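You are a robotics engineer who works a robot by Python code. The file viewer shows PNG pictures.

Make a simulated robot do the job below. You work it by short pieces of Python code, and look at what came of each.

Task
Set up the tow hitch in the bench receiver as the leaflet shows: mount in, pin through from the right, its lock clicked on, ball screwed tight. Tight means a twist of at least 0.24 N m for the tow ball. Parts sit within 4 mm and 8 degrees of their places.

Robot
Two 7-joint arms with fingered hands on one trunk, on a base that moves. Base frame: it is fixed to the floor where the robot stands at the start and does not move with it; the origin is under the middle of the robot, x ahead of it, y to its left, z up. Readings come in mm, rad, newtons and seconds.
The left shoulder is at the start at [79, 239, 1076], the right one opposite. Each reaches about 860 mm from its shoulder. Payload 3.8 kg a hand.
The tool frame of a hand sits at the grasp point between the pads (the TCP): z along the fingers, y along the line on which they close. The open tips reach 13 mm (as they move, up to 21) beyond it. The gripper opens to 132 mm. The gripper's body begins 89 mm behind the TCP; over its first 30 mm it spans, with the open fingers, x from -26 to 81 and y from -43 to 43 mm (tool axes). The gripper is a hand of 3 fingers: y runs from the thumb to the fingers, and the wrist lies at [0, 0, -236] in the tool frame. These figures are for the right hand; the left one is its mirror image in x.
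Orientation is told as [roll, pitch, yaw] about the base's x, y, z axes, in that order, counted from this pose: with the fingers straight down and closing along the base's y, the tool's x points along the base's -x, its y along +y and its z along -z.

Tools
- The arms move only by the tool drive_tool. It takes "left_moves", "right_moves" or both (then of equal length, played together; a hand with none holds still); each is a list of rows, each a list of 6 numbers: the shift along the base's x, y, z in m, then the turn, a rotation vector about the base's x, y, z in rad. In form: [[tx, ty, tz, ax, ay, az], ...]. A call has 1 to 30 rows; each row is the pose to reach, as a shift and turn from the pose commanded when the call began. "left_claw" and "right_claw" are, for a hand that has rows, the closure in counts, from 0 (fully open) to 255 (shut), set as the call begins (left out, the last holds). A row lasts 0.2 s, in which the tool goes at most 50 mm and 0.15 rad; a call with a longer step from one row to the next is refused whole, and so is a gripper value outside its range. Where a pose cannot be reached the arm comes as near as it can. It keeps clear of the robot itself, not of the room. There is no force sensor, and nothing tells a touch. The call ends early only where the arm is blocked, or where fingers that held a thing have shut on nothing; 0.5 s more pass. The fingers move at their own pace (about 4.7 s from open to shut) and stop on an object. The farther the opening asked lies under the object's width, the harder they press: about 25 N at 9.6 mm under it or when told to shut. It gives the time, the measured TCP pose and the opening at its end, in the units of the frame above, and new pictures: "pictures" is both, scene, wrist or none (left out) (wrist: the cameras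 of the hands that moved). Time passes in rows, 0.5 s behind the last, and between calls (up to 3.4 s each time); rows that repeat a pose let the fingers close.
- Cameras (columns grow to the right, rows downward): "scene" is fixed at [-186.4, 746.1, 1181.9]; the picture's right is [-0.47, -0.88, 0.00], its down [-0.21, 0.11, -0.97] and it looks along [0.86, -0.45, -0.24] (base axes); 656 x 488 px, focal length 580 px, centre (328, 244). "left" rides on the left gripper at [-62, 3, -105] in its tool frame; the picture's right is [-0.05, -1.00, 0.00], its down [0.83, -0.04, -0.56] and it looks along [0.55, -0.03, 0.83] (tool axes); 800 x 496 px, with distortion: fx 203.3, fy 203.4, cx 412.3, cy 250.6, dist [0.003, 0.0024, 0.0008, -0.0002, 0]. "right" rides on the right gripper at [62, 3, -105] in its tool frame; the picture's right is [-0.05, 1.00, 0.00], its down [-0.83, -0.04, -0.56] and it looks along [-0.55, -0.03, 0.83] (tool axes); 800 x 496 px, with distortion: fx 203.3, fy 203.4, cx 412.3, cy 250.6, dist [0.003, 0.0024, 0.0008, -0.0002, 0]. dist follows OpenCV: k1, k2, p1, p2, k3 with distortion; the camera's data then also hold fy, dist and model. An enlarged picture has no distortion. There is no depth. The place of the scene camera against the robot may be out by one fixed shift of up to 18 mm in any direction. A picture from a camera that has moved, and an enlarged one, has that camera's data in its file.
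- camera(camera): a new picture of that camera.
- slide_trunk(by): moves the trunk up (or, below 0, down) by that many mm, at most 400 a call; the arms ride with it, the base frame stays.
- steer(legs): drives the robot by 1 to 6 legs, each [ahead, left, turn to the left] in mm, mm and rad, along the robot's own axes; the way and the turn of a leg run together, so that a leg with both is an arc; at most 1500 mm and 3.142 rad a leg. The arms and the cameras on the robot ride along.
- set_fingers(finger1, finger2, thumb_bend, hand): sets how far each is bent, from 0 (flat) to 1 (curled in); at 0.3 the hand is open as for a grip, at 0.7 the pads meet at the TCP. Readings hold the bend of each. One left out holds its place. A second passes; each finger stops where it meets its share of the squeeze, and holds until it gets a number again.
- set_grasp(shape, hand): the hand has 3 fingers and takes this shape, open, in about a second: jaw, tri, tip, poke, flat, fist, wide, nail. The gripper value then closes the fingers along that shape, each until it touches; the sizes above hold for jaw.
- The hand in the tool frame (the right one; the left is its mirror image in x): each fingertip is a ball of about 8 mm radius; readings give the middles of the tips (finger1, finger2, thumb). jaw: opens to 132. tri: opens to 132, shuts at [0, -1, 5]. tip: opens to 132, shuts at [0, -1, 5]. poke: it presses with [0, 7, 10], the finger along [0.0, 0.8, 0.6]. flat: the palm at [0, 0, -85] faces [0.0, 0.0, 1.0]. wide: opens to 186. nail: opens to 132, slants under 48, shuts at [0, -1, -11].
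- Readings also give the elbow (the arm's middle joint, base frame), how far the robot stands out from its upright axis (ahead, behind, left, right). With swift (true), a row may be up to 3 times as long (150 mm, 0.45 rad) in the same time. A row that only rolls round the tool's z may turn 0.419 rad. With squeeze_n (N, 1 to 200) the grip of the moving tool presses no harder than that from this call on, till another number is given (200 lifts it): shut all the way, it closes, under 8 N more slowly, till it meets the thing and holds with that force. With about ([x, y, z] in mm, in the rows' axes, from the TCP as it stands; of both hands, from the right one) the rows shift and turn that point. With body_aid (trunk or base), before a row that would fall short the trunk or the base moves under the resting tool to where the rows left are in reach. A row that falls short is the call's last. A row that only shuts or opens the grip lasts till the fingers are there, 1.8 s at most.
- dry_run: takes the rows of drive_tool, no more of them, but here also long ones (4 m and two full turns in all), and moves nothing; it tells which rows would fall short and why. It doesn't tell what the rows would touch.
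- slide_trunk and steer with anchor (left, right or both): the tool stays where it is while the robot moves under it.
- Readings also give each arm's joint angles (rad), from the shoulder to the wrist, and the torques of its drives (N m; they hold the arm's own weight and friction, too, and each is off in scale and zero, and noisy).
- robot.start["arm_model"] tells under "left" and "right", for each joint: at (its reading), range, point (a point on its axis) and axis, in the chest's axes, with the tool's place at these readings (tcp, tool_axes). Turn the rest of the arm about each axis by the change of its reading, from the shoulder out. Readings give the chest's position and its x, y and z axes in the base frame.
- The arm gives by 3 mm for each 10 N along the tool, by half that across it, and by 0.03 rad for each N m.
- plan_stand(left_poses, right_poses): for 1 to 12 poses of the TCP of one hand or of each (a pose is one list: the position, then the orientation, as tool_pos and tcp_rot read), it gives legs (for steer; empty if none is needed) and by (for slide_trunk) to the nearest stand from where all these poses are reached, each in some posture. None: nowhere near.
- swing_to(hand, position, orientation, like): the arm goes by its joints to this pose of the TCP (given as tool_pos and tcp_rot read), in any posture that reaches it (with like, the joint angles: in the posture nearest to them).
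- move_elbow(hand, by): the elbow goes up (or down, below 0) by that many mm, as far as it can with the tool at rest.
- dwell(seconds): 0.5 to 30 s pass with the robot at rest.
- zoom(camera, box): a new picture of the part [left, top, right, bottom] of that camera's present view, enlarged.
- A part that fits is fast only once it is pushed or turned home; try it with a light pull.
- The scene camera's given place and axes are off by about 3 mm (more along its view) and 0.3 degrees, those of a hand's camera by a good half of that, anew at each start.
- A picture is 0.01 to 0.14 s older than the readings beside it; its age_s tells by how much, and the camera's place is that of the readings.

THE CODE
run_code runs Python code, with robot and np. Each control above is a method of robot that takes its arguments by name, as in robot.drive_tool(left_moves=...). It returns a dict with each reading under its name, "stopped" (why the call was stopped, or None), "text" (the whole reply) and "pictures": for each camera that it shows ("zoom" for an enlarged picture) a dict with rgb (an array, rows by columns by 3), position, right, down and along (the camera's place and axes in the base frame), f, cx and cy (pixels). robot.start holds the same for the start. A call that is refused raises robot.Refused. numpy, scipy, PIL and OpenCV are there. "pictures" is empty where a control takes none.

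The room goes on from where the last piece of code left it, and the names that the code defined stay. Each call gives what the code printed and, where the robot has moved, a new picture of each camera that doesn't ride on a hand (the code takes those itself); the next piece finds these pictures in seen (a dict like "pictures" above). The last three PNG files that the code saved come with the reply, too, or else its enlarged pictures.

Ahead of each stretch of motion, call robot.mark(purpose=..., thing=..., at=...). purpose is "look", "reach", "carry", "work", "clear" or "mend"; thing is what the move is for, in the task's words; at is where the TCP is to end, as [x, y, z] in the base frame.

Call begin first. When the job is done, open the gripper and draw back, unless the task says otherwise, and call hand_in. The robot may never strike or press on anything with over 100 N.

Request:
begin()

```text
The code runs in /workdir/runs/start0.
clock: 0.0
left_tool_pos: [322.4, 402.5, 1108.9]
left_tcp_rot: [-0.001, 0.0, 0.001]
left_gripper_width: 131.9
left_shape: jaw
left_bend: [0.3, 0.3, 0.3]
left_fingertips: [[-12.3, 73.5, 4.3], [11.9, 73.6, 5.0], [-0.4, -75.1, 3.8]]
left_joint angles: [1.18, 2.318, -0.314, 1.946, -0.813, 1.766, -1.161]
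left_joint torques: [2.8, 7.77, 4.01, -3.15, -0.01, 0.02, -0.05]
left_elbow: [49.8, 500.1, 1267.6]
right_tool_pos: [371.3, 20.7, 1066.4]
right_tcp_rot: [0.0, -0.001, 0.0]
right_gripper_width: 131.9
right_shape: jaw
right_bend: [0.3, 0.3, 0.3]
right_fingertips: [[11.8, 74.5, 4.5], [-11.9, 73.8, 4.6], [0.2, -74.8, 3.5]]
right_joint angles: [2.166, 0.595, -0.845, 1.787, 1.892, -2.004, 0.215]
right_joint torques: [14.16, 4.54, 6.4, -0.46, 0.08, -0.18, -0.16]
right_elbow: [398.0, -242.6, 1169.2]
trunk travel left (down, up): [-383.0, 99.0]
robot x, y, heading: [-1.6, -0.0, -0.0]
stands out: [464.0, 280.0, 576.0, 315.0]
chest position: [38.2, 0.1, 1083.6]
chest axes: [[0.8992, 0.0, -0.4376], [0.0, 1.0, 0.0], [0.4376, 0.0, 0.8992]]
at 0 s; pictures: scene
```

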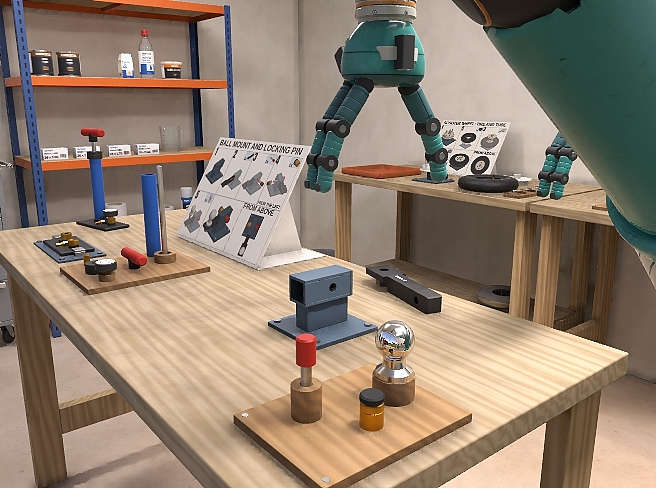

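```python
from PIL import Image
import json
def save(p,name):
    Image.fromarray(p['rgb']).save(name)
print({k:v for k,v in robot.start.items() if k not in('pictures','text')})
z=robot.zoom(camera='scene',box=[175,130,315,275]); p=z['pictures']['zoom']; save(p,'z1.png'); print({k:v for k,v in p.items() if k!='rgb'}, p['rgb'].shape)
L=robot.camera(camera='left')['pictures']['left']; save(L,'l.png');print({k:v for k,v in L.items() if k!='rgb'})
R=robot.camera(camera='right')['pictures']['right']; save(R,'r.png');print({k:v for k,v in R.items() if k!='rgb'})
```

```text
{'stopped': None, 'clock': 0.0, 'left_tool_pos': [322.4, 402.5, 1108.9], 'left_tcp_rot': [-0.001, 0.0, 0.001], 'left_gripper_width': 131.9, 'left_shape': 'jaw', 'left_bend': [0.3, 0.3, 0.3], 'left_fingertips': [[-12.3, 73.5, 4.3], [11.9, 73.6, 5.0], [-0.4, -75.1, 3.8]], 'left_joint angles': [1.18, 2.318, -0.314, 1.946, -0.813, 1.766, -1.161], 'left_joint torques': [2.8, 7.77, 4.01, -3.15, -0.01, 0.02, -0.05], 'left_elbow': [49.8, 500.1, 1267.6], 'right_tool_pos': [371.3, 20.7, 1066.4], 'right_tcp_rot': [0.0, -0.001, 0.0], 'right_gripper_width': 131.9, 'right_shape': 'jaw', 'right_bend': [0.3, 0.3, 0.3], 'right_fingertips': [[11.8, 74.5, 4.5], [-11.9, 73.8, 4.6], [0.2, -74.8, 3.5]], 'right_joint angles': [2.166, 0.595, -0.845, 1.787, 1.892, -2.004, 0.215], 'right_joint torques': [14.16, 4.54, 6.4, -0.46, 0.08, -0.18, -0.16], 'right_elbow': [398.0, -242.6, 1169.2], 'trunk travel left (down, up)': [-383.0, 99.0], 'robot x, y, heading': [-1.6, -0.0, -0.0], 'stands out': [464.0, 280.0, 576.0, 315.0], 'chest position': [38.2, 0.1, 1083.6], 'chest axes': [[0.8992, 0.0, -0.4376], [0.0, 1.0, 0.0], [0.4376, 0.0, 0.8992]], 'arm_model': {'left': {'at': [1.18037, 2.31762, -0.31486, 1.94587, -0.81332, 1.76697, -1.16012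], 'range': [[-1.15192, 2.96706], [-0.40143, 2.56563], [-2.56563, 2.56563], [0.03491, 2.51327], [-2.86234, 2.86234], [-2.00713, 2.00713], [-3.00197, 3.00197]], 'point': [[20.0, 173.9, 0.0], [38.9, 239.2, 12.1], [0.2, 317.8, 53.0], [-71.6, 498.3, 171.6], [-7.0, 482.3, 245.9], [139.4, 403.1, 361.0], [163.4, 403.1, 311.6]], 'axis': [[0.0, -0.9553, -0.2955], [0.3805, -0.2733, 0.8835], [0.3995, -0.813, -0.4236], [0.6752, 0.5735, -0.4639], [-0.7233, 0.3916, -0.5688], [0.3589, 0.9169, 0.1747], [-0.4376, 0.0, 0.8992]], 'slides': [False, False, False, False, False, False, False], 'tcp': [242.8, 403.1, 148.5], 'tool_axes': [[-0.8992, 0.0, -0.4376], [0.0, 1.0, 0.0], [0.4376, 0.0, -0.8992]]}, 'right': {'at': [2.16613, 0.59498, -0.84509, 1.78669, 1.89141, -2.00311, 0.21415], 'range': [[-1.15192, 2.96706], [-0.40143, 2.56563], [-2.56563, 2.56563], [0.03491, 2.51327], [-2.86234, 2.86234], [-2.00713, 2.00713], [-3.00197, 3.00197]], 'point': [[20.0, -173.9, 0.0], [36.9, -233.5, 30.4], [113.5, -245.0, 88.3], [286.6, -245.8, 236.1], [274.2, -159.2, 283.9], [201.9, 20.4, 342.9], [226.0, 20.4, 293.5]], 'axis': [[0.0, -0.9553, 0.2955], [0.5608, -0.2447, -0.7909], [0.7922, -0.1192, 0.5986], [-0.5793, -0.4557, 0.6759], [-0.3575, 0.8872, 0.2917], [0.8778, 0.2126, 0.4293], [0.4393, 0.0002, -0.8983]], 'slides': [False, False, False, False, False, False, False], 'tcp': [305.7, 20.4, 130.6], 'tool_axes': [[-0.8983, 0.0, -0.4393], [-0.0001, 1.0, 0.0001], [0.4393, 0.0002, -0.8983]]}}}
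{'position': array([-186.4,  746.1, 1181.9]), 'right': array([-0.4681, -0.8837,  0.    ]), 'down': array([-0.2117,  0.1121, -0.9709]), 'along': array([ 0.858 , -0.4544, -0.2395]), 'f': 1952.2, 'cx': 607.3, 'cy': 383.7, 'age_s': 0.031} (488, 656, 3)
{'position': array([ 385.1,  405.1, 1214.2]), 'right': array([ 5.290e-02, -9.986e-01, -4.000e-04]), 'down': array([-0.831 , -0.0443,  0.5545]), 'along': array([-0.5537, -0.029 , -0.8321]), 'f': 203.3, 'cx': 412.3, 'cy': 250.6, 'fy': 203.4, 'dist': array([ 0.003 ,  0.0024,  0.0008, -0.0002,  0.    ]), 'model': 'radial', 'age_s': 0.052}
{'position': array([ 309.5,   24.1, 1170.5]), 'right': array([0.0517, 0.9987, 0.0024]), 'down': array([ 0.8294, -0.0443,  0.5569]), 'along': array([ 0.5563, -0.0268, -0.8306]), 'f': 203.3, 'cx': 412.3, 'cy': 250.6, 'fy': 203.4, 'dist': array([ 0.003 ,  0.0024,  0.0008, -0.0002,  0.    ]), 'model': 'radial', 'age_s': 0.055}
at 0 s; pictures: z1.png, l.png, r.png
```

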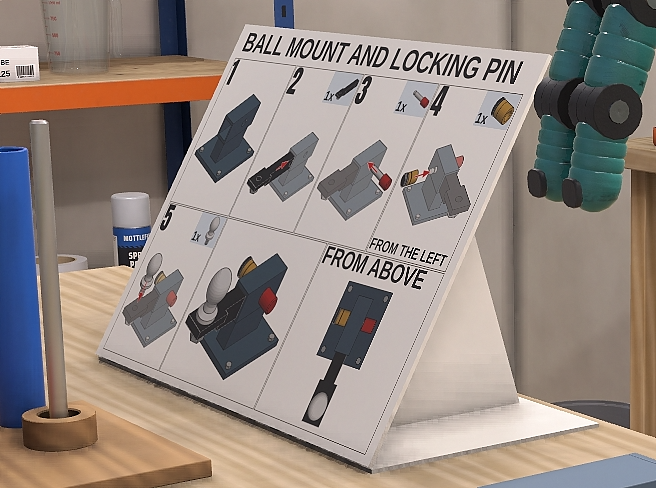

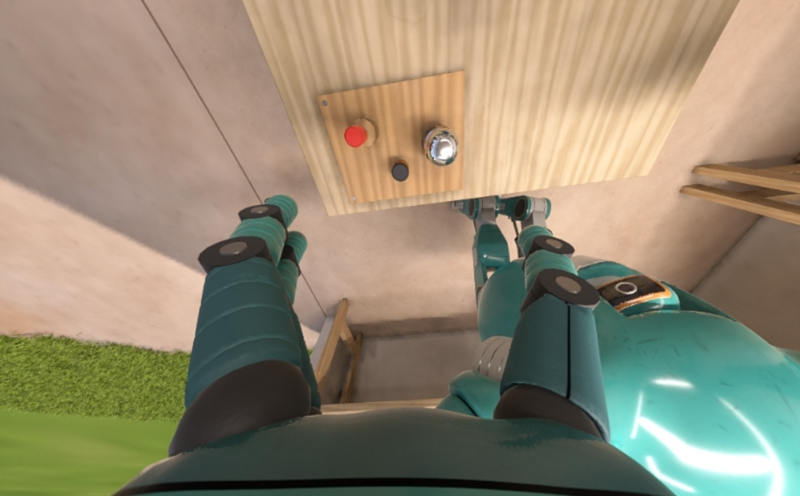

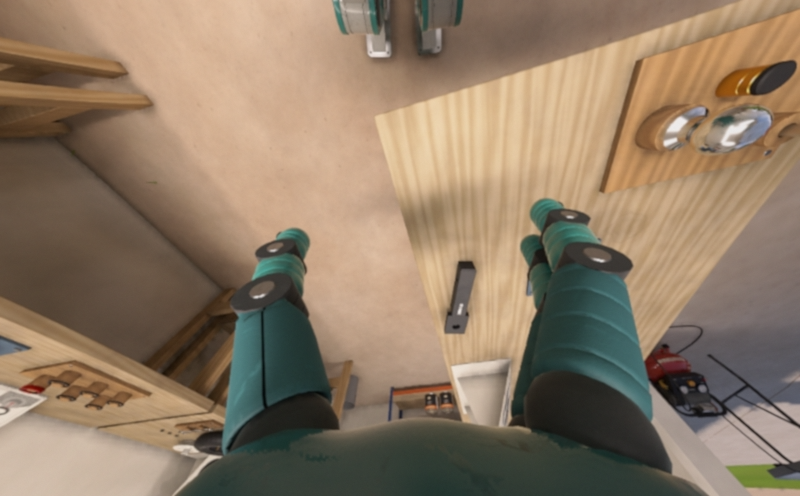

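```python
def Z(cam,box,name):
    p=robot.zoom(camera=cam,box=box)['pictures']['zoom']; save(p,name); return p
a=Z('scene',[195,145,260,195],'z1.png')
b=Z('scene',[240,145,305,205],'z2.png')
c=Z('scene',[175,190,285,265],'z3.png')
```

```text
at 0 s; pictures: z1.png, z2.png, z3.png
```

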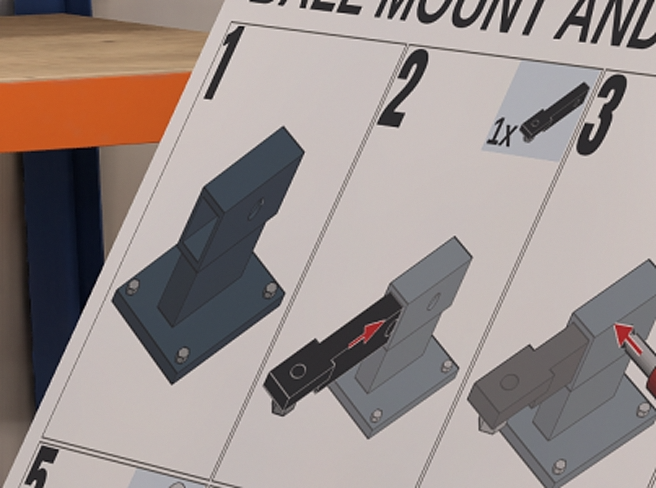

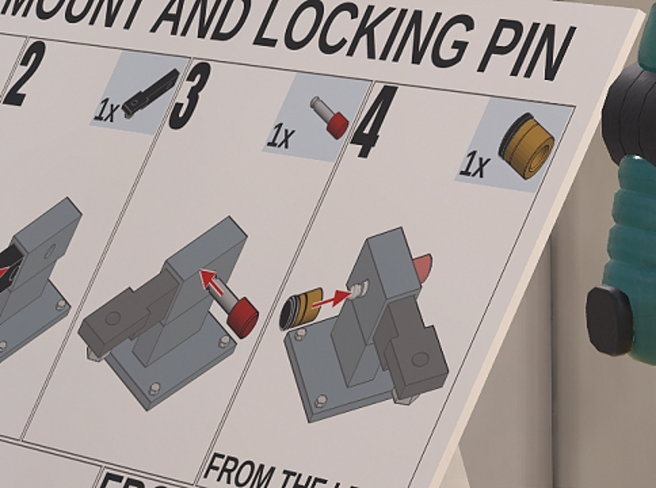

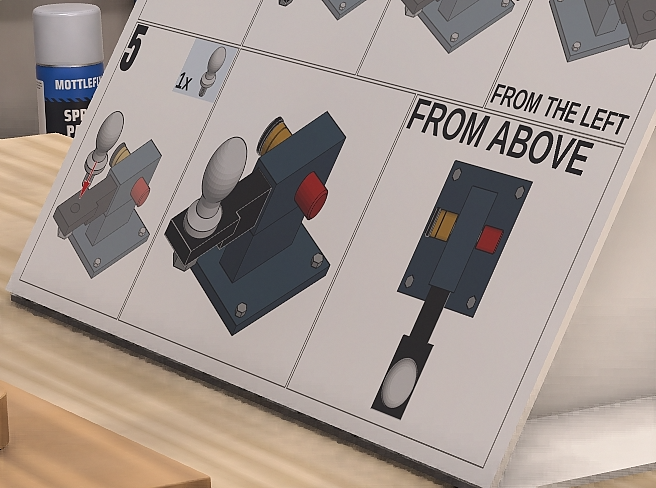

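```python
Srec=Z('scene',[260,255,385,350],'z1.png')
Smount=Z('scene',[355,250,455,325],'z2.png')
Sparts=Z('scene',[270,315,430,440],'z3.png')
```

```text
at 0 s; pictures: z1.png, z2.png, z3.png
```

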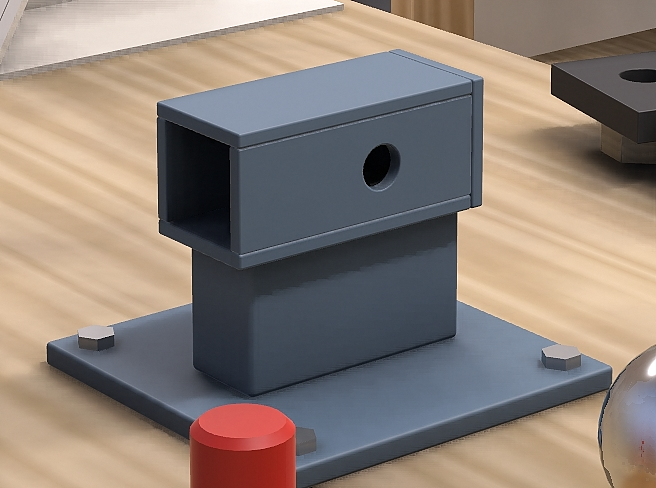

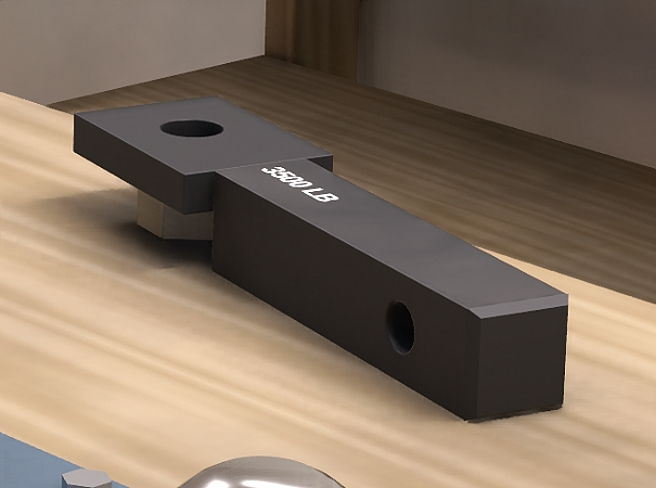

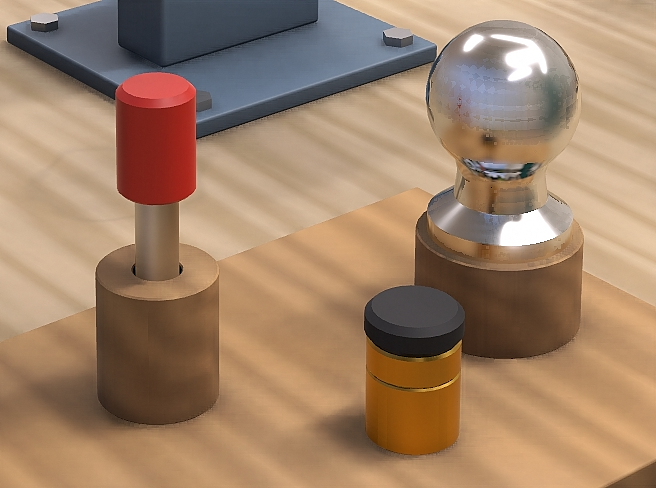

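```python
Lparts=Z('left',[310,60,480,210],'z1.png')
Rmount=Z('right',[410,250,530,345],'z2.png')
Rparts=Z('right',[590,20,800,200],'z3.png')
for p in (Lparts,Rmount,Rparts): print({k:v for k,v in p.items() if k!='rgb'}, p['rgb'].shape)
```

```text
{'position': array([ 385.1,  405.1, 1214.2]), 'right': array([ 5.290e-02, -9.986e-01, -4.000e-04]), 'down': array([-0.831 , -0.0443,  0.5545]), 'along': array([-0.5537, -0.029 , -0.8321]), 'f': 679.0, 'cx': 457.4, 'cy': 634.8, 'age_s': 0.052} (499, 800, 3)
{'position': array([ 309.5,   24.1, 1170.5]), 'right': array([0.0517, 0.9987, 0.0024]), 'down': array([ 0.8294, -0.0443,  0.5569]), 'along': array([ 0.5563, -0.0268, -0.8306]), 'f': 1070.6, 'cx': 96.5, 'cy': 3.3, 'age_s': 0.055} (499, 800, 3)
{'position': array([ 309.5,   24.1, 1170.5]), 'right': array([0.0517, 0.9987, 0.0024]), 'down': array([ 0.8294, -0.0443,  0.5569]), 'along': array([ 0.5563, -0.0268, -0.8306]), 'f': 568.6, 'cx': -320.9, 'cy': 636.9, 'age_s': 0.055} (499, 800, 3)
at 0 s; pictures: z1.png, z2.png, z3.png
```

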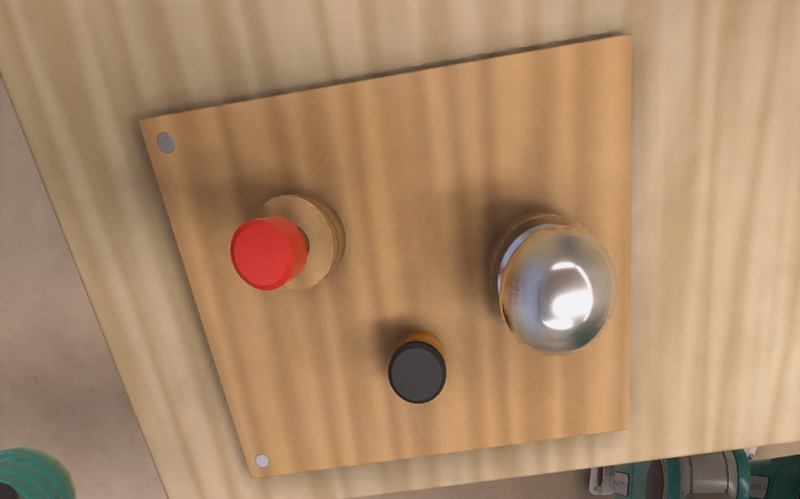

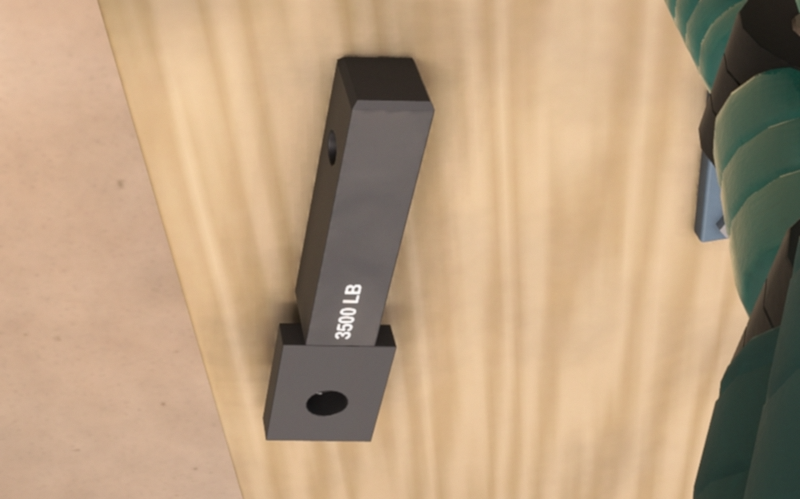

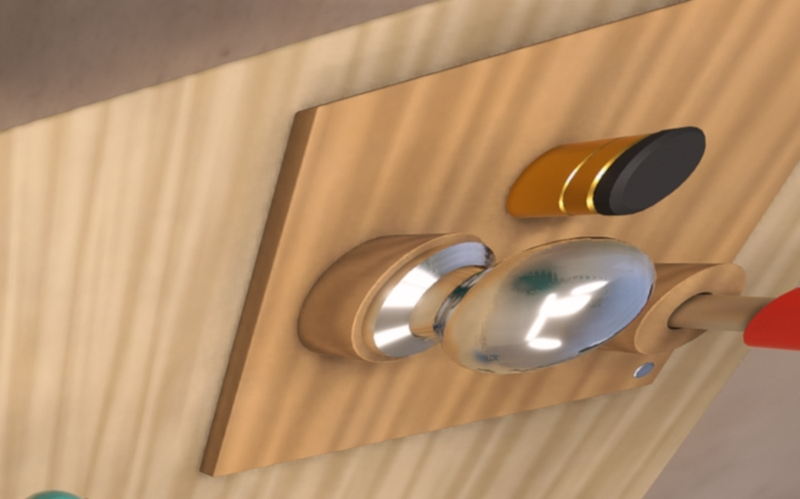

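```python
from scipy.optimize import least_squares
from scipy.spatial.transform import Rotation as Rot
import cv2
np.set_printoptions(precision=3,suppress=True,linewidth=150)
def ray(p,u,v):
    x=(u-p['cx'])/p['f']; y=(v-p['cy'])/p.get('fy',p['f'])
    if 'dist' in p:
        q=cv2.undistortPoints(np.array([[[x,y]]],float),np.eye(3),np.array(p['dist'],float))[0,0]; x,y=q
    d=np.array(p['along'])+x*np.array(p['right'])+y*np.array(p['down'])
    return np.array(p['position'],float),d/np.linalg.norm(d)
def proj(p,P):
    P=np.atleast_2d(P)-np.array(p['position'])
    z=P@p['along']; x=P@p['right']/z; y=P@p['down']/z
    if 'dist' in p:
        k1,k2,p1,p2,k3=p['dist']; r2=x*x+y*y; k=1+k1*r2+k2*r2**2+k3*r2**3
        x,y=x*k+2*p1*x*y+p2*(r2+2*x*x), y*k+p1*(r2+2*y*y)+2*p2*x*y
    return np.stack([p['cx']+p['f']*x,p['cy']+p.get('fy',p['f'])*y],-1)
def tri(*rays):
    A=np.zeros((3,3));b=np.zeros(3)
    for o,d in rays:
        M=np.eye(3)-np.outer(d,d);A+=M;b+=M@o
    P=np.linalg.solve(A,b)
    return P,[float(np.linalg.norm(np.cross(P-o,d))) for o,d in rays]
def onz(p,u,v,z):
    o,d=ray(p,u,v); return o+d*(z-o[2])/d[2]
print('corner near right',tri(ray(Lparts,627,429),ray(Rparts,316,108)))
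print('corner far right',tri(ray(Lparts,631,35),ray(Rparts,215,476)))
print('screw',tri(ray(Lparts,165.5,142),ray(Rparts,644,370)))
print('lock top',tri(ray(Lparts,416.5,373),ray(Rparts,661,170)))
S0=robot.camera(camera='scene')['pictures']['scene']
Sboard=Z('scene',[225,315,480,488],'z1.png')
Lfull=Z('left',[200,0,760,240],'z2.png')
```

```text
corner near right (array([273.066, 305.044, 835.647]), [2.729075401390772, 2.729075401390841])
corner far right (array([437.248, 336.116, 838.559]), [2.974163078430626, 2.9741630784307795])
screw (array([390.064, 536.918, 839.649]), [3.1840197151407366, 3.184019715140715])
lock top (array([304.825, 421.293, 875.281]), [3.591915122484231, 3.5919151224841563])
at 0 s; pictures: z1.png, z2.png
```

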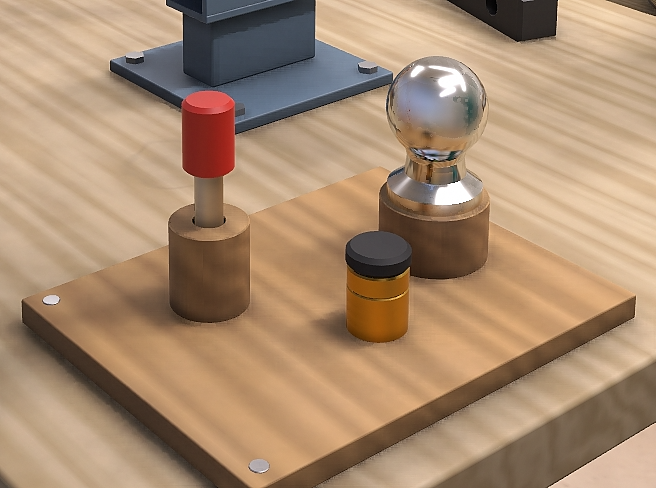

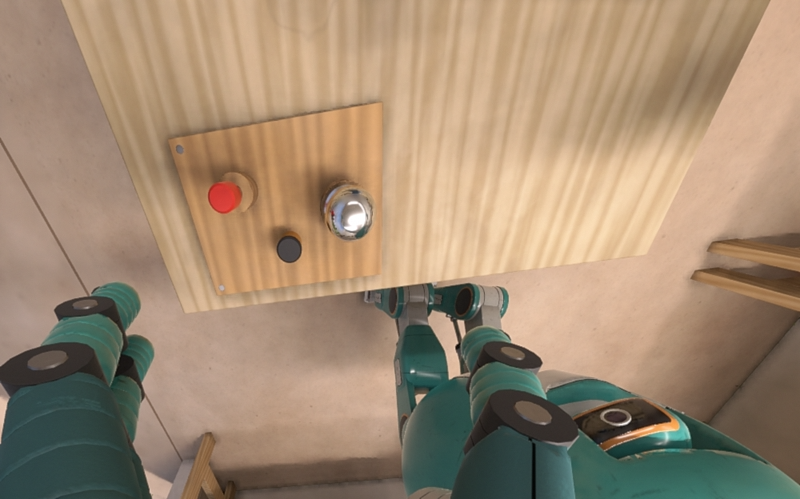

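```python
R0=np.diag([-1.,1,-1])
def toolR(rpy): return Rot.from_euler('xyz',rpy).as_matrix()@R0
def rpy(Rm): return Rot.from_matrix(Rm@R0.T).as_euler('xyz')
for p,n in ((Lparts,'left'),(Lfull,'left'),(L,'left'),(Rparts,'right'),(Rmount,'right'),(R,'right'),(S0,'scene'),(Sboard,'scene'),(Sparts,'scene'),(Srec,'scene'),(Smount,'scene')): p['cam']=n
CAL={'left':np.zeros(6),'right':np.zeros(6),'scene':np.zeros(6)}
def cor(p,cal=None):
    c=(cal or CAL)[p['cam']]
    M=np.stack([p['right'],p['down'],p['along']],1)
    U,_,Vt=np.linalg.svd(M); M=U@Vt
    q=dict(p); q['position']=np.array(p['position'])+M@c[:3]
    M2=M@Rot.from_rotvec(c[3:]).as_matrix()
    q['right'],q['down'],q['along']=M2.T
    return q
obs={'bNR':[(Lparts,627,429),(Rparts,316,108),(Sboard,635.5,296)],
'bFR':[(Lparts,631,35),(Rparts,215,476),(Sparts,416,187)],
'bFL':[(Lparts,139,120),(Sboard,22,300)],
's1':[(Lparts,165.5,142),(Rparts,644,370),(Sboard,51,299.5)],
's2':[(Lparts,262,461),(Sboard,259,465.5)],
'lock':[(Lparts,416.5,373),(Rparts,661,170),(Sparts,414,306)],
'pin':[(Lparts,262,254.5),(Sparts,156,84)],
'mhole':[(Rmount,327,403),(Smount,192,128)],
'mA':[(Rmount,371,441),(Smount,74,113)],
'mB':[(Rmount,266.5,439.5),(Smount,218,97)],
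'mC':[(Rmount,395.5,346.5),(Smount,184,175)],
'mD':[(Rmount,283,345),(Smount,333,155)],
'tNR':[(R,375,116),(S0,629,353),(Lfull,647,254)],
}
names=list(obs)
def ba():
    X0=np.concatenate([np.zeros(18)]+[tri(*[ray(*o) for o in obs[n]])[0] for n in names])
    def f(X):
        cal={'left':X[:6],'right':X[6:12],'scene':X[12:18]}
        r=[X[:3]/1.8,X[3:6]/.003,X[6:9]/1.8,X[9:12]/.003,X[12:15]/10,X[15:18]/.005]
        P=dict(zip(names,X[18:].reshape(-1,3)))
        for n in names:
            for p,u,v in obs[n]: r.append((proj(cor(p,cal),P[n])[0]-[u,v])/1.2)
        zs=np.array([P[n][2] for n in ('bNR','bFR','bFL')]); r.append((zs-zs.mean())/.2)
        zs=np.array([P[n][2] for n in ('mhole','mA','mB','mC','mD')]); r.append((zs-zs.mean())/.4)
        return np.concatenate(r)
    s=least_squares(f,X0,x_scale='jac')
    sd=np.sqrt(np.diag(np.linalg.inv(s.jac.T@s.jac)))
    return s,sd
s,sd=ba()
print(s.cost,s.x[:18].reshape(3,6),sd[:18].reshape(3,6))
for n,P,e in zip(names,s.x[18:].reshape(-1,3),sd[18:].reshape(-1,3)): print(n,P,e)
print(s.fun)
CAL={'left':s.x[:6],'right':s.x[6:12],'scene':s.x[12:18]}
```

```text
8.03064151174291 [[-1.252  1.821  0.957 -0.002 -0.001 -0.001]
 [-0.697  1.519  1.389  0.001 -0.004  0.001]
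 [ 7.656 -4.789  7.089 -0.001  0.    -0.001]] [[1.671 1.44  1.465 0.003 0.002 0.002]
 [1.737 1.466 1.425 0.002 0.002 0.002]
 [2.715 2.77  4.913 0.002 0.003 0.002]]
bNR [272.702 305.427 833.997] [1.575 1.602 2.79 ]
bFR [437.938 336.752 834.165] [1.676 1.667 2.794]
bFL [397.722 550.457 834.078] [1.699 2.623 2.799]
s1 [390.349 539.591 835.35 ] [1.668 2.549 2.923]
s2 [243.312 511.898 835.431] [1.819 2.415 2.87 ]
lock [304.488 422.467 873.464] [1.539 1.944 2.606]
pin [356.705 476.923 931.47 ] [1.519 2.151 2.345]
mhole [757.828 108.568 853.022] [3.782 1.842 2.966]
mA [789.234 132.153 852.987] [3.983 1.824 2.971]
mB [784.877  80.909 852.812] [4.05  1.952 2.991]
mC [718.432 137.188 852.818] [3.429 1.737 2.934]
mD [714.469  86.048 852.868] [3.492 1.862 2.957]
tNR [311.51  -30.973 822.372] [1.798 2.645 3.477]
[-0.695  1.012  0.532 -0.733 -0.429 -0.36  -0.387  0.844  0.771  0.25  -1.19   0.337  0.766 -0.479  0.709 -0.15   0.078 -0.149  0.958 -0.49   0.721
 -0.246 -0.066 -0.374 -0.73  -0.271 -0.739 -0.019  0.326  0.51   0.083  0.037 -0.106 -0.062  0.146 -0.15  -0.177 -0.644 -0.366 -0.363 -0.029 -0.015
  0.022  0.001  0.009  1.039  0.022  0.756 -0.041  0.11  -0.206 -0.087  0.19   0.033 -0.15   0.096 -0.068  0.329 -0.06   0.188 -0.003  0.313 -0.03
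 -0.423 -0.086 -0.483  0.163  0.092  0.107 -0.114  0.059  0.017  0.037 -0.062 -0.546  0.745 -0.289 -0.277 -0.467  0.69  -0.414  0.423 -0.009  0.302
  0.213 -0.223 -0.209 -0.083]
at 0 s; pictures: none, as the robot has not moved
```

```python
def crop(p,box,k,name,pts=None,lines=None):
    im=Image.fromarray(p['rgb']).crop(box).resize(((box[2]-box[0])*k,(box[3]-box[1])*k),Image.BICUBIC)
    a=np.array(im).astype(float); a=(255*(a/255)**0.65).astype(np.uint8)
    for u in range((box[0]//20+1)*20,box[2],20):
        x=int((u-box[0]+.5)*k); cv2.line(a,(x,0),(x,8),(255,0,0),1); cv2.putText(a,str(u),(x-12,20),0,.35,(255,0,0),1)
    for v in range((box[1]//20+1)*20,box[3],20):
        y=int((v-box[1]+.5)*k); cv2.line(a,(0,y),(8,y),(255,0,0),1); cv2.putText(a,str(v),(10,y+4),0,.35,(255,0,0),1)
    Image.fromarray(a).save(name)
zt=822.
q=cor(Srec)
for n,uv in (('L bottom',(47,363)),('R bottom',(611,387))): print(n,onz(q,*uv,zt))
for n,uv in (('L top',(47,343)),('R top',(612,367)),('post fl',(193,367)),('post fr',(253,396)),('post br',(456,336))): print(n,onz(q,*uv,zt+8))
q=cor(Sparts); print(onz(q,198,138,zt))
crop(Srec,(140,30,500,290),3,'z1.png')
crop(Smount,(60,80,340,290),4,'z2.png')
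crop(Smount,(360,250,600,440),4,'z3.png')
```

```text
L bottom [660.51 401.38 822.  ]
R bottom [558.491 251.117 822.   ]
L top [657.788 402.282 830.   ]
R top [555.831 252.652 830.   ]
post fl [617.371 369.364 830.   ]
post fr [587.38  362.983 830.   ]
post br [601.777 282.935 830.   ]
[535.232 373.818 822.   ]
at 0 s; pictures: z1.png, z2.png, z3.png
```

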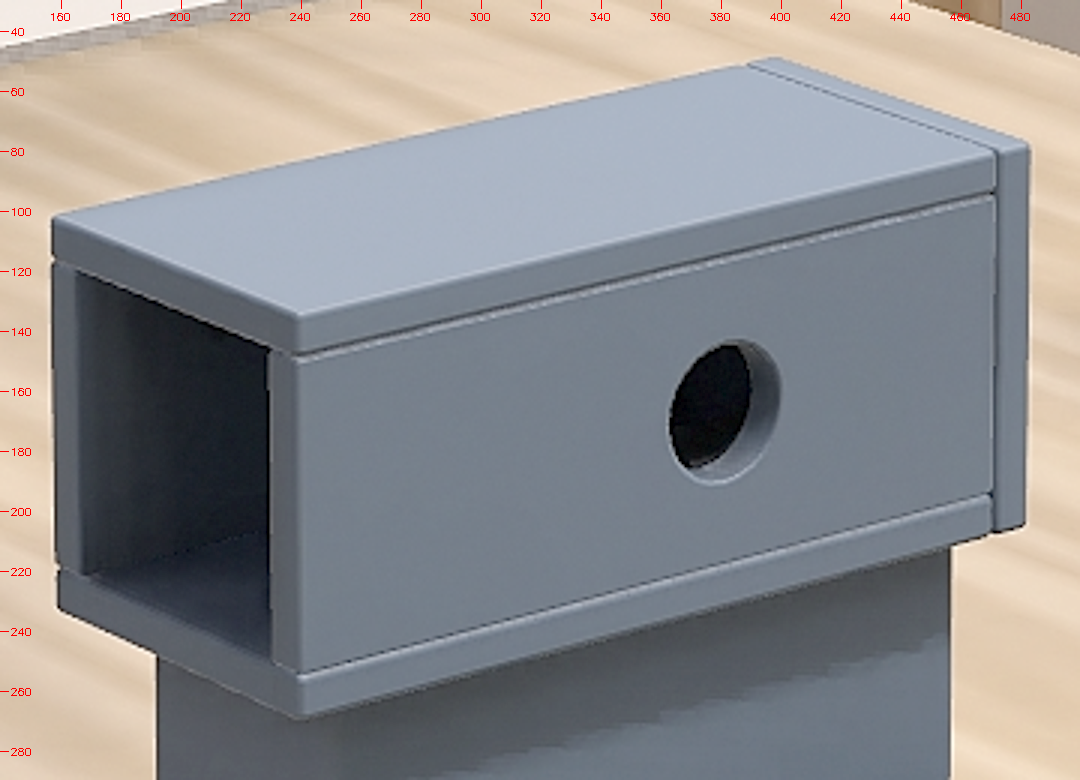

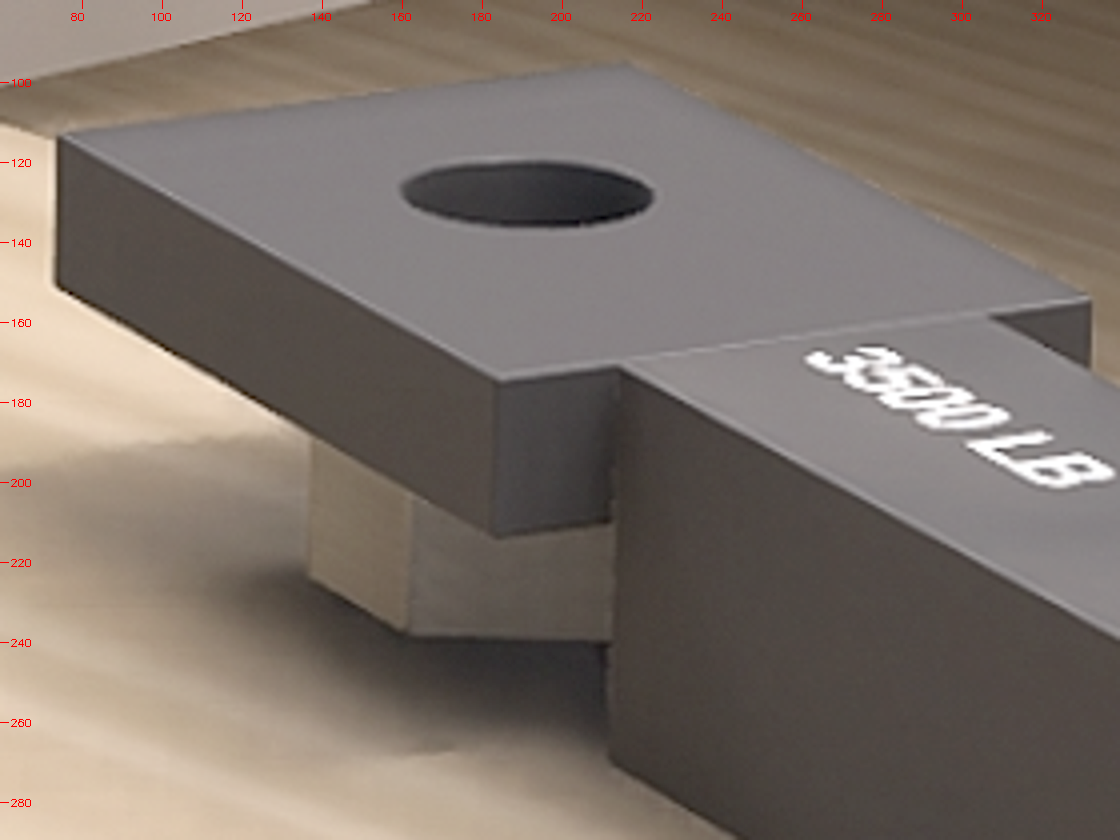

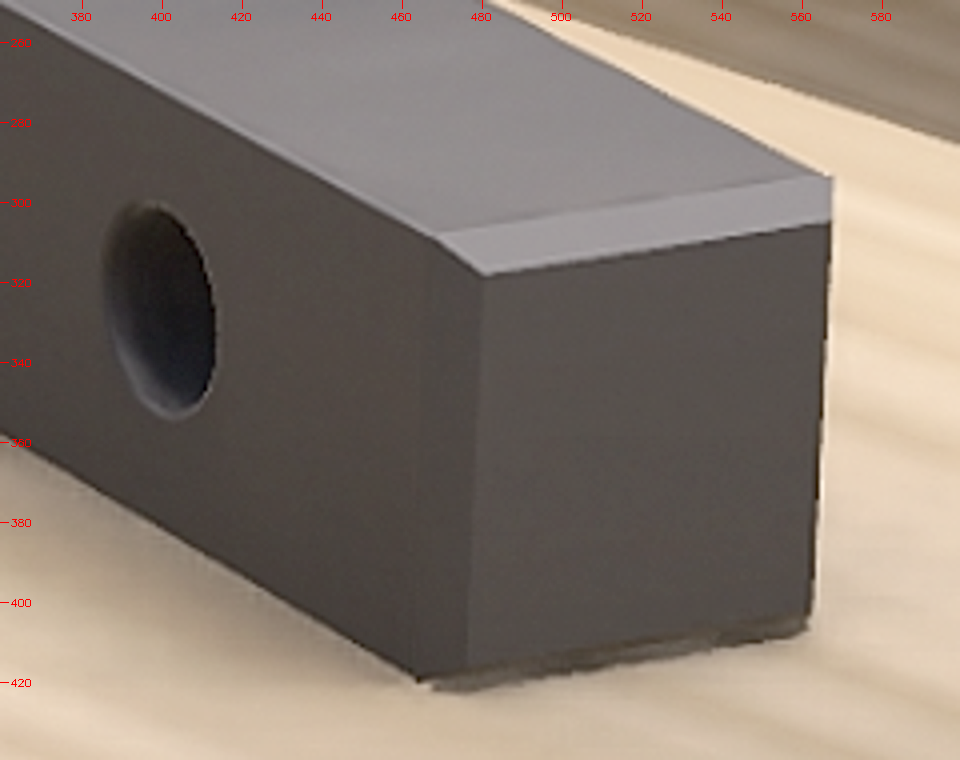

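```python
PAR={};PRI={}
def addp(**kw):
    for k,v in kw.items():
        if isinstance(v,tuple): PAR[k]=v[0];PRI[k]=v
        else: PAR[k]=v;PRI[k]=(v,100.)
for c in CAL:
    for i in range(6):
        addp(**{f'{c}{i}':(0.,(10 if c=='scene' else 1.8) if i<3 else (.005 if c=='scene' else .003))}); PAR[f'{c}{i}']=CAL[c][i]
def addview(name,*ps):
    for i in range(6):
        if f'{name}{i}' not in PAR: addp(**{f'{name}{i}':(0.,.4 if i<3 else .001)})
    for p in ps: p['view']=name
addview('vL0_',L,Lparts,Lfull); addview('vR0_',R,Rparts,Rmount)
def cam(p,g=None):
    g=g or PAR
    c=np.array([g[f"{p['cam']}{i}"] for i in range(6)])
    if 'view' in p: c=c+np.array([g[f"{p['view']}{i}"] for i in range(6)])
    return cor(p,{p['cam']:c})
addp(zt=822.,zb=834.,rx=602.,ry=370.,ryaw=.187,rz=900.,rW=45.,rH=45.,rt=5.,rL=92.,rdh=55.,rD=17.,pW=125.,pF=20.,pB=-105.,pT=8.,qW=30.,qF=-5.,qB=-87.)
addp(mx=716.,my=111.,myaw=-.08,mS=32.,mL=150.,mPL=70.,mPW=51.,mPT=12.,mh=42.,mdh=35.,mc=1.5,mcl=4.)
def Rz(a): return np.array([[np.cos(a),-np.sin(a),0],[np.sin(a),np.cos(a),0],[0,0,1.]])
def rec(g,u,v,w): return np.array([g['rx'],g['ry'],g['rz']])+Rz(g['ryaw'])@np.array([u,v,w])   # u: away from robot, v: out of mouth
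def mnt(g,a,b,c): return np.array([g['mx'],g['my'],g['zt']+g['mS']/2])+Rz(g['myaw'])@np.array([a,b,c]) # a: toward the plate
OBS=[]
def O(p,uv,expr,sd=1.): OBS.append((p,np.array(uv,float),compile(expr,'e','eval'),sd,expr))
for n,P in zip(names,s.x[18:].reshape(-1,3)):
    if n[0]=='m': continue
    addp(**{n+'x':P[0],n+'y':P[1]})
    zz='zb' if n[0]=='b' else 'zt' if n=='tNR' else n+'z'
    if zz not in PAR: addp(**{zz:P[2]})
    for p,u,v in obs[n]: O(p,(u,v),f'np.array([{n}x,{n}y,{zz}])',1.2)
for uv,e in [((157,101.5),'rW/2,0,rH/2'),((240,134.5),'-rW/2,0,rH/2'),((240.5,269.5),'-rW/2,0,-rH/2'),((159,232.5),'rW/2,0,-rH/2'),
 ((472,80),'-rW/2,-rL,rH/2'),((470.5,207.3),'-rW/2,-rL,-rH/2'),((388,50.3),'rW/2,-rL,rH/2'),((483.3,77.5),'-rW/2,-rL-rt,rH/2'),
 ((165.3,118.7),'rW/2-rt,0,rH/2-rt'),((230,145.3),'-rW/2+rt,0,rH/2-rt'),((230.7,250.3),'-rW/2+rt,0,-rH/2+rt'),((167,221.3),'rW/2-rt,0,-rH/2+rt'),
 ((381.5,166.7),'-rW/2,-rdh,0'),((381.6,142.4),'-rW/2,-rdh,rD/2'),((381.4,191),'-rW/2,-rdh,-rD/2'),
 ((47,363),'pW/2,pF,zt-rz'),((611,387),'-pW/2,pB,zt-rz'),((47,343),'pW/2,pF,zt-rz+pT'),((612,367),'-pW/2,pB,zt-rz+pT'),
 ((193,367),'qW/2,qF,zt-rz+pT'),((253,396),'-qW/2,qF,zt-rz+pT'),((456,336),'-qW/2,qB,zt-rz+pT')]:
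    O(Srec,uv,f'rec(g,{e})',.7 if 'q' not in e and 'p' not in e else 1.5)
O(Sparts,(198,138),'rec(g,-pW/2,pF,zt-rz)',4)
for uv,e in [((73.8,112.7),'mPL,mPW/2,mS/2'),((216.5,95),'mPL,-mPW/2,mS/2'),((184.3,174.3),'0,mPW/2,mS/2'),((332.7,154),'0,-mPW/2,mS/2'),((73,151),'mPL,mPW/2,mS/2-mPT'),((183.5,214),'0,mPW/2,mS/2-mPT'),
 ((191.5,127.7),'mh,0,mS/2'),((214,170.7),'0,mS/2,mS/2'),((211.7,270),'0,mS/2,-mS/2'),((469,308),'-mL+mcl,mS/2,mS/2'),((464,419.5),'-mL+mcl,mS/2,-mS/2'),((567.5,293),'-mL+mcl,-mS/2,mS/2'),
 ((480.7,318.3),'-mL,mS/2-mc,mS/2-mc'),((567,304.5),'-mL,-mS/2+mc,mS/2-mc'),((476,416),'-mL,mS/2-mc,-mS/2+mc'),((399.3,326.7),'-mL+mdh,mS/2,0')]:
    O(Smount,uv,f'mnt(g,{e})',.8)
for uv,e in [((327,403),'mh,0,mS/2'),((371,441),'mPL,mPW/2,mS/2'),((266.5,439.5),'mPL,-mPW/2,mS/2'),((395.5,346.5),'0,mPW/2,mS/2'),((283,345),'0,-mPW/2,mS/2'),((434.5,109),'-mL+mcl,mS/2,mS/2'),((352,108.5),'-mL+mcl,-mS/2,mS/2'),((356,100),'-mL,-mS/2+mc,mS/2-mc'),((429,101),'-mL,mS/2-mc,mS/2-mc')]:
    O(Rmount,uv,f'mnt(g,{e})',1.)
EXTRA=[]
def solve(show=None,bad=2.):
    ks=list(PAR); mu=np.array([PRI[k][0] for k in ks]); sg=np.array([PRI[k][1] for k in ks])
    def f(X):
        g=dict(zip(ks,X)); env=dict(g); env['g']=g
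        cs={}
        def C(p):
            if id(p) not in cs: cs[id(p)]=cam(p,g)
            return cs[id(p)]
        r=[(X-mu)/sg]
        for p,uv,e,sd,_ in OBS: r.append((proj(C(p),eval(e,globals(),env))[0]-uv)/sd)
        for fn in EXTRA: r.append(np.atleast_1d(fn(g,C)))
        return np.concatenate(r)
    s=least_squares(f,np.array([PAR[k] for k in ks]),x_scale='jac',max_nfev=25)
    sd=np.sqrt(np.diag(np.linalg.inv(s.jac.T@s.jac)))
    PAR.update(zip(ks,s.x)); global SD; SD=dict(zip(ks,sd))
    print('cost',s.cost,'n',len(s.fun)-len(ks))
    print(', '.join(f'{k}={PAR[k]:.4g}±{SD[k]:.2g}' for k in ks if (show is None and k[0]!='v') or (show and any(k.startswith(x) for x in show))))
    rr=s.fun[len(ks):len(ks)+2*len(OBS)].reshape(-1,2)
    for o,r in zip(OBS,rr):
        if np.abs(r).max()>bad: print('  res',o[4],o[1],r)
solve()
```

```text
cost 22.329401896231175 n 138
left0=-1.195±1.7, left1=1.83±1.4, left2=1.002±1.5, left3=-0.002302±0.0027, left4=-0.001124±0.0024, left5=-0.0007169±0.0023, right0=-0.6764±1.7, right1=1.576±1.5, right2=1.358±1.4, right3=0.001117±0.0021, right4=-0.003255±0.0023, right5=0.0001958±0.0021, scene0=6.626±2.6, scene1=-3.941±2.2, scene2=6.708±4.9, scene3=0.0001054±0.0011, scene4=0.002159±0.0025, scene5=-0.0008038±0.0015, zt=822.3±2.9, zb=833.9±2.8, rx=599.3±2.7, ry=374.5±1.9, ryaw=0.186±0.0043, rz=896.5±2.5, rW=42.49±0.41, rH=42.35±0.33, rt=4.588±0.11, rL=91.33±0.66, rdh=54.47±0.42, rD=15.77±0.34, pW=128.8±1.4, pF=14.65±0.57, pB=-113.2±0.96, pT=7.52±0.42, qW=30.91±0.95, qF=-8.629±0.44, qB=-90.68±0.96, mx=714.6±3.2, my=111.6±1.8, myaw=-0.07395±0.0024, mS=31.37±0.25, mL=140.3±1.1, mPL=71.35±0.63, mPW=51.26±0.4, mPT=12.49±0.23, mh=41.82±0.53, mdh=36.1±0.49, mc=1.9±0.11, mcl=2.824±0.25, bNRx=272.4±1.6, bNRy=305.3±1.6, bFRx=437.7±1.7, bFRy=336.5±1.7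, bFLx=397.5±1.7, bFLy=550.4±2.6, s1x=390.1±1.7, s1y=539.6±2.6, s1z=835.1±2.9, s2x=243±1.8, s2y=512±2.4, s2z=835.1±2.9, lockx=304.2±1.5, locky=422.5±2, lockz=873.2±2.6, pinx=356.5±1.5, piny=476.9±2.2, pinz=931.2±2.3, tNRx=311.1±1.8, tNRy=-31.29±2.5
at 0 s; pictures: none, as the robot has not moved
```

```python
Spin=Z('scene',[270,328,345,428],'z1.png')
Sball=Z('scene',[355,315,435,410],'z2.png')
Slock=Z('scene',[340,375,405,440],'z3.png')
for p in (Spin,Sball,Slock): p['cam']='scene'; print(p['f'])
```

```text
2830.7
2979.6
4354.9
at 0 s; pictures: z1.png, z2.png, z3.png
```

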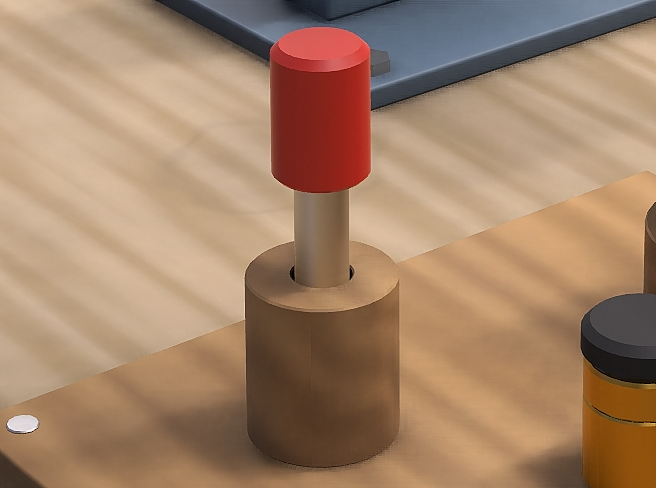

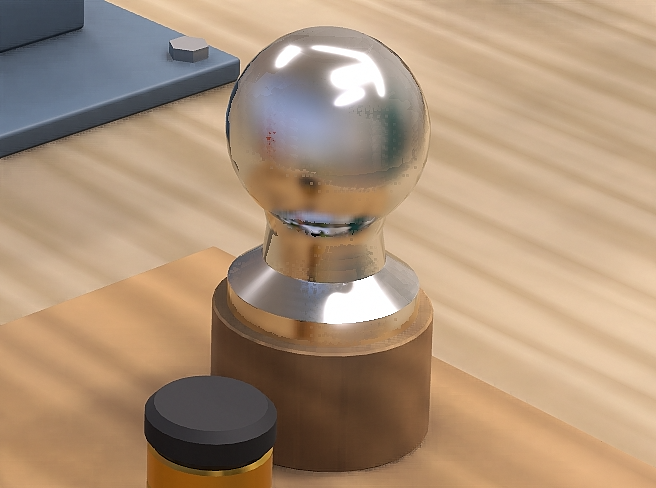

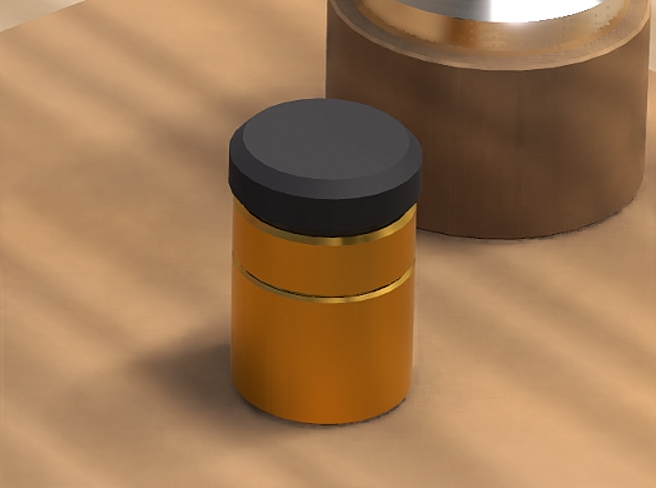

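```python
def lin_dist(o,d,P,ax):
    n=np.cross(d,ax); n/=np.linalg.norm(n); return (o-P)@n
def front_z(p,u,v,xy,r):
    o,d=ray(cam(p),u,v); a=d[:2]@d[:2]; w=o[:2]-xy; b=2*w@d[:2]; c=w@w-r*r
    t=(-b-np.sqrt(b*b-4*a*c))/2/a; return (o+t*d)[2]
ez=np.array([0,0,1.])
def dia(p,u1,u2,v,P): 
    a=lin_dist(*ray(cam(p),u1,v),P,ez); b=lin_dist(*ray(cam(p),u2,v),P,ez); return abs(a-b),(a+b)/2
Pp=np.array([PAR['pinx'],PAR['piny'],PAR['pinz']]); Pl=np.array([PAR['lockx'],PAR['locky'],PAR['lockz']])
print('pin head',dia(Spin,270.5,371,110,Pp),'shaft',dia(Spin,294.5,349,240,Pp),'stand',dia(Spin,245.5,400,330,Pp),'bore',dia(Spin,289.5,355,272,Pp))
print('head bottom',front_z(Spin,322,192.5,Pp[:2],11.8),'stand top',front_z(Spin,322,311,Pp[:2],18.5),'stand bottom',front_z(Spin,324,467,Pp[:2],18.5))
print('lock cap',dia(Slock,229,423,165,Pl),'body',dia(Slock,231.5,414,320,Pl),'cap bottom',front_z(Slock,322,237,Pl[:2],14.6),'bottom',front_z(Slock,320,424,Pl[:2],13.8))
# ball
def ballfit(X):
    r=[]
    for p,pts in ((Sball,[(225.5,128),(431.5,130),(329,25.5),(256,56),(401,56)]),(Lparts,[(499,285),(616,290),(556,224.5),(557,354)]),(Rparts,[(656,272),(595,236),(500,374),(442,335)])):
        for uv in pts:
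            o,d=ray(cam(p),*uv); r.append(np.linalg.norm(np.cross(X[:3]-o,d))-X[3])
    return r
sb=least_squares(ballfit,[340,360,910,24]); print(sb.x,sb.fun); Pb=sb.x[:3]
print('collar',dia(Sball,228,420,285,Pb),'neck',dia(Sball,263,386,250,Pb),'stand',dia(Sball,211.5,432,350,Pb))
print('stand top',front_z(Sball,320,355,Pb[:2],26),'bottom',front_z(Sball,318,471,Pb[:2],26),'collar top',front_z(Sball,322,324,Pb[:2],22.8),'neck bottom',front_z(Sball,323,283,Pb[:2],14.5))
print('mount hole',dia(Smount,160,223.5,127.7,mnt(PAR,PAR['mh'],0,0)))
print(np.linalg.norm(onz(cam(Smount),399,300,846)-onz(cam(Smount),399,300,846)), 54/Smount['f']*np.linalg.norm(mnt(PAR,-104,15,0)-Smount['position']))
print(Smount['f'])
```

```text
pin head (np.float64(22.889777274507487), np.float64(-0.10227671074441513)) shaft (np.float64(12.563435999770377), np.float64(-0.12900727525284905)) stand (np.float64(35.90023405689743), np.float64(-0.0529984918665658)) bore (np.float64(15.143657116463608), np.float64(-0.07425691727041661))
head bottom 899.7646727471158 stand top 874.0235922612757 stand bottom 834.8675236157089
lock cap (np.float64(28.236544022931056), np.float64(0.2731333815542083)) body (np.float64(26.815104250864774), np.float64(0.2892537482304487)) cap bottom 865.4834519616527 bottom 835.0634745996193
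[347.035 364.432 908.541  23.46 ] [-0.108  0.559 -0.224 -0.637  0.29   0.317 -0.199  0.29  -0.46   0.225 -0.03   0.501 -0.524]
collar (np.float64(44.70307522461666), np.float64(0.43440721015504025)) neck (np.float64(28.56177964575547), np.float64(0.35437712869077664)) stand (np.float64(51.62331518753673), np.float64(0.349934492733885))
stand top 864.008503885196 bottom 834.9275318527352 collar top 870.0916303359068 neck bottom 876.1930116964911
mount hole (np.float64(19.59605922867273), np.float64(0.11895182918959257))
0.0 15.20982765217854
3774.2
at 0 s; pictures: none, as the robot has not moved
```

```python
Sh=Z('scene',[290,0,470,200],'z1.png')
Sf=Z('scene',[285,115,365,200],'z2.png')
Sg=Z('scene',[400,110,590,210],'z3.png')
for p in (Sh,Sf,Sg): p['cam']='scene'
```

```text
at 0 s; pictures: z1.png, z2.png, z3.png
```

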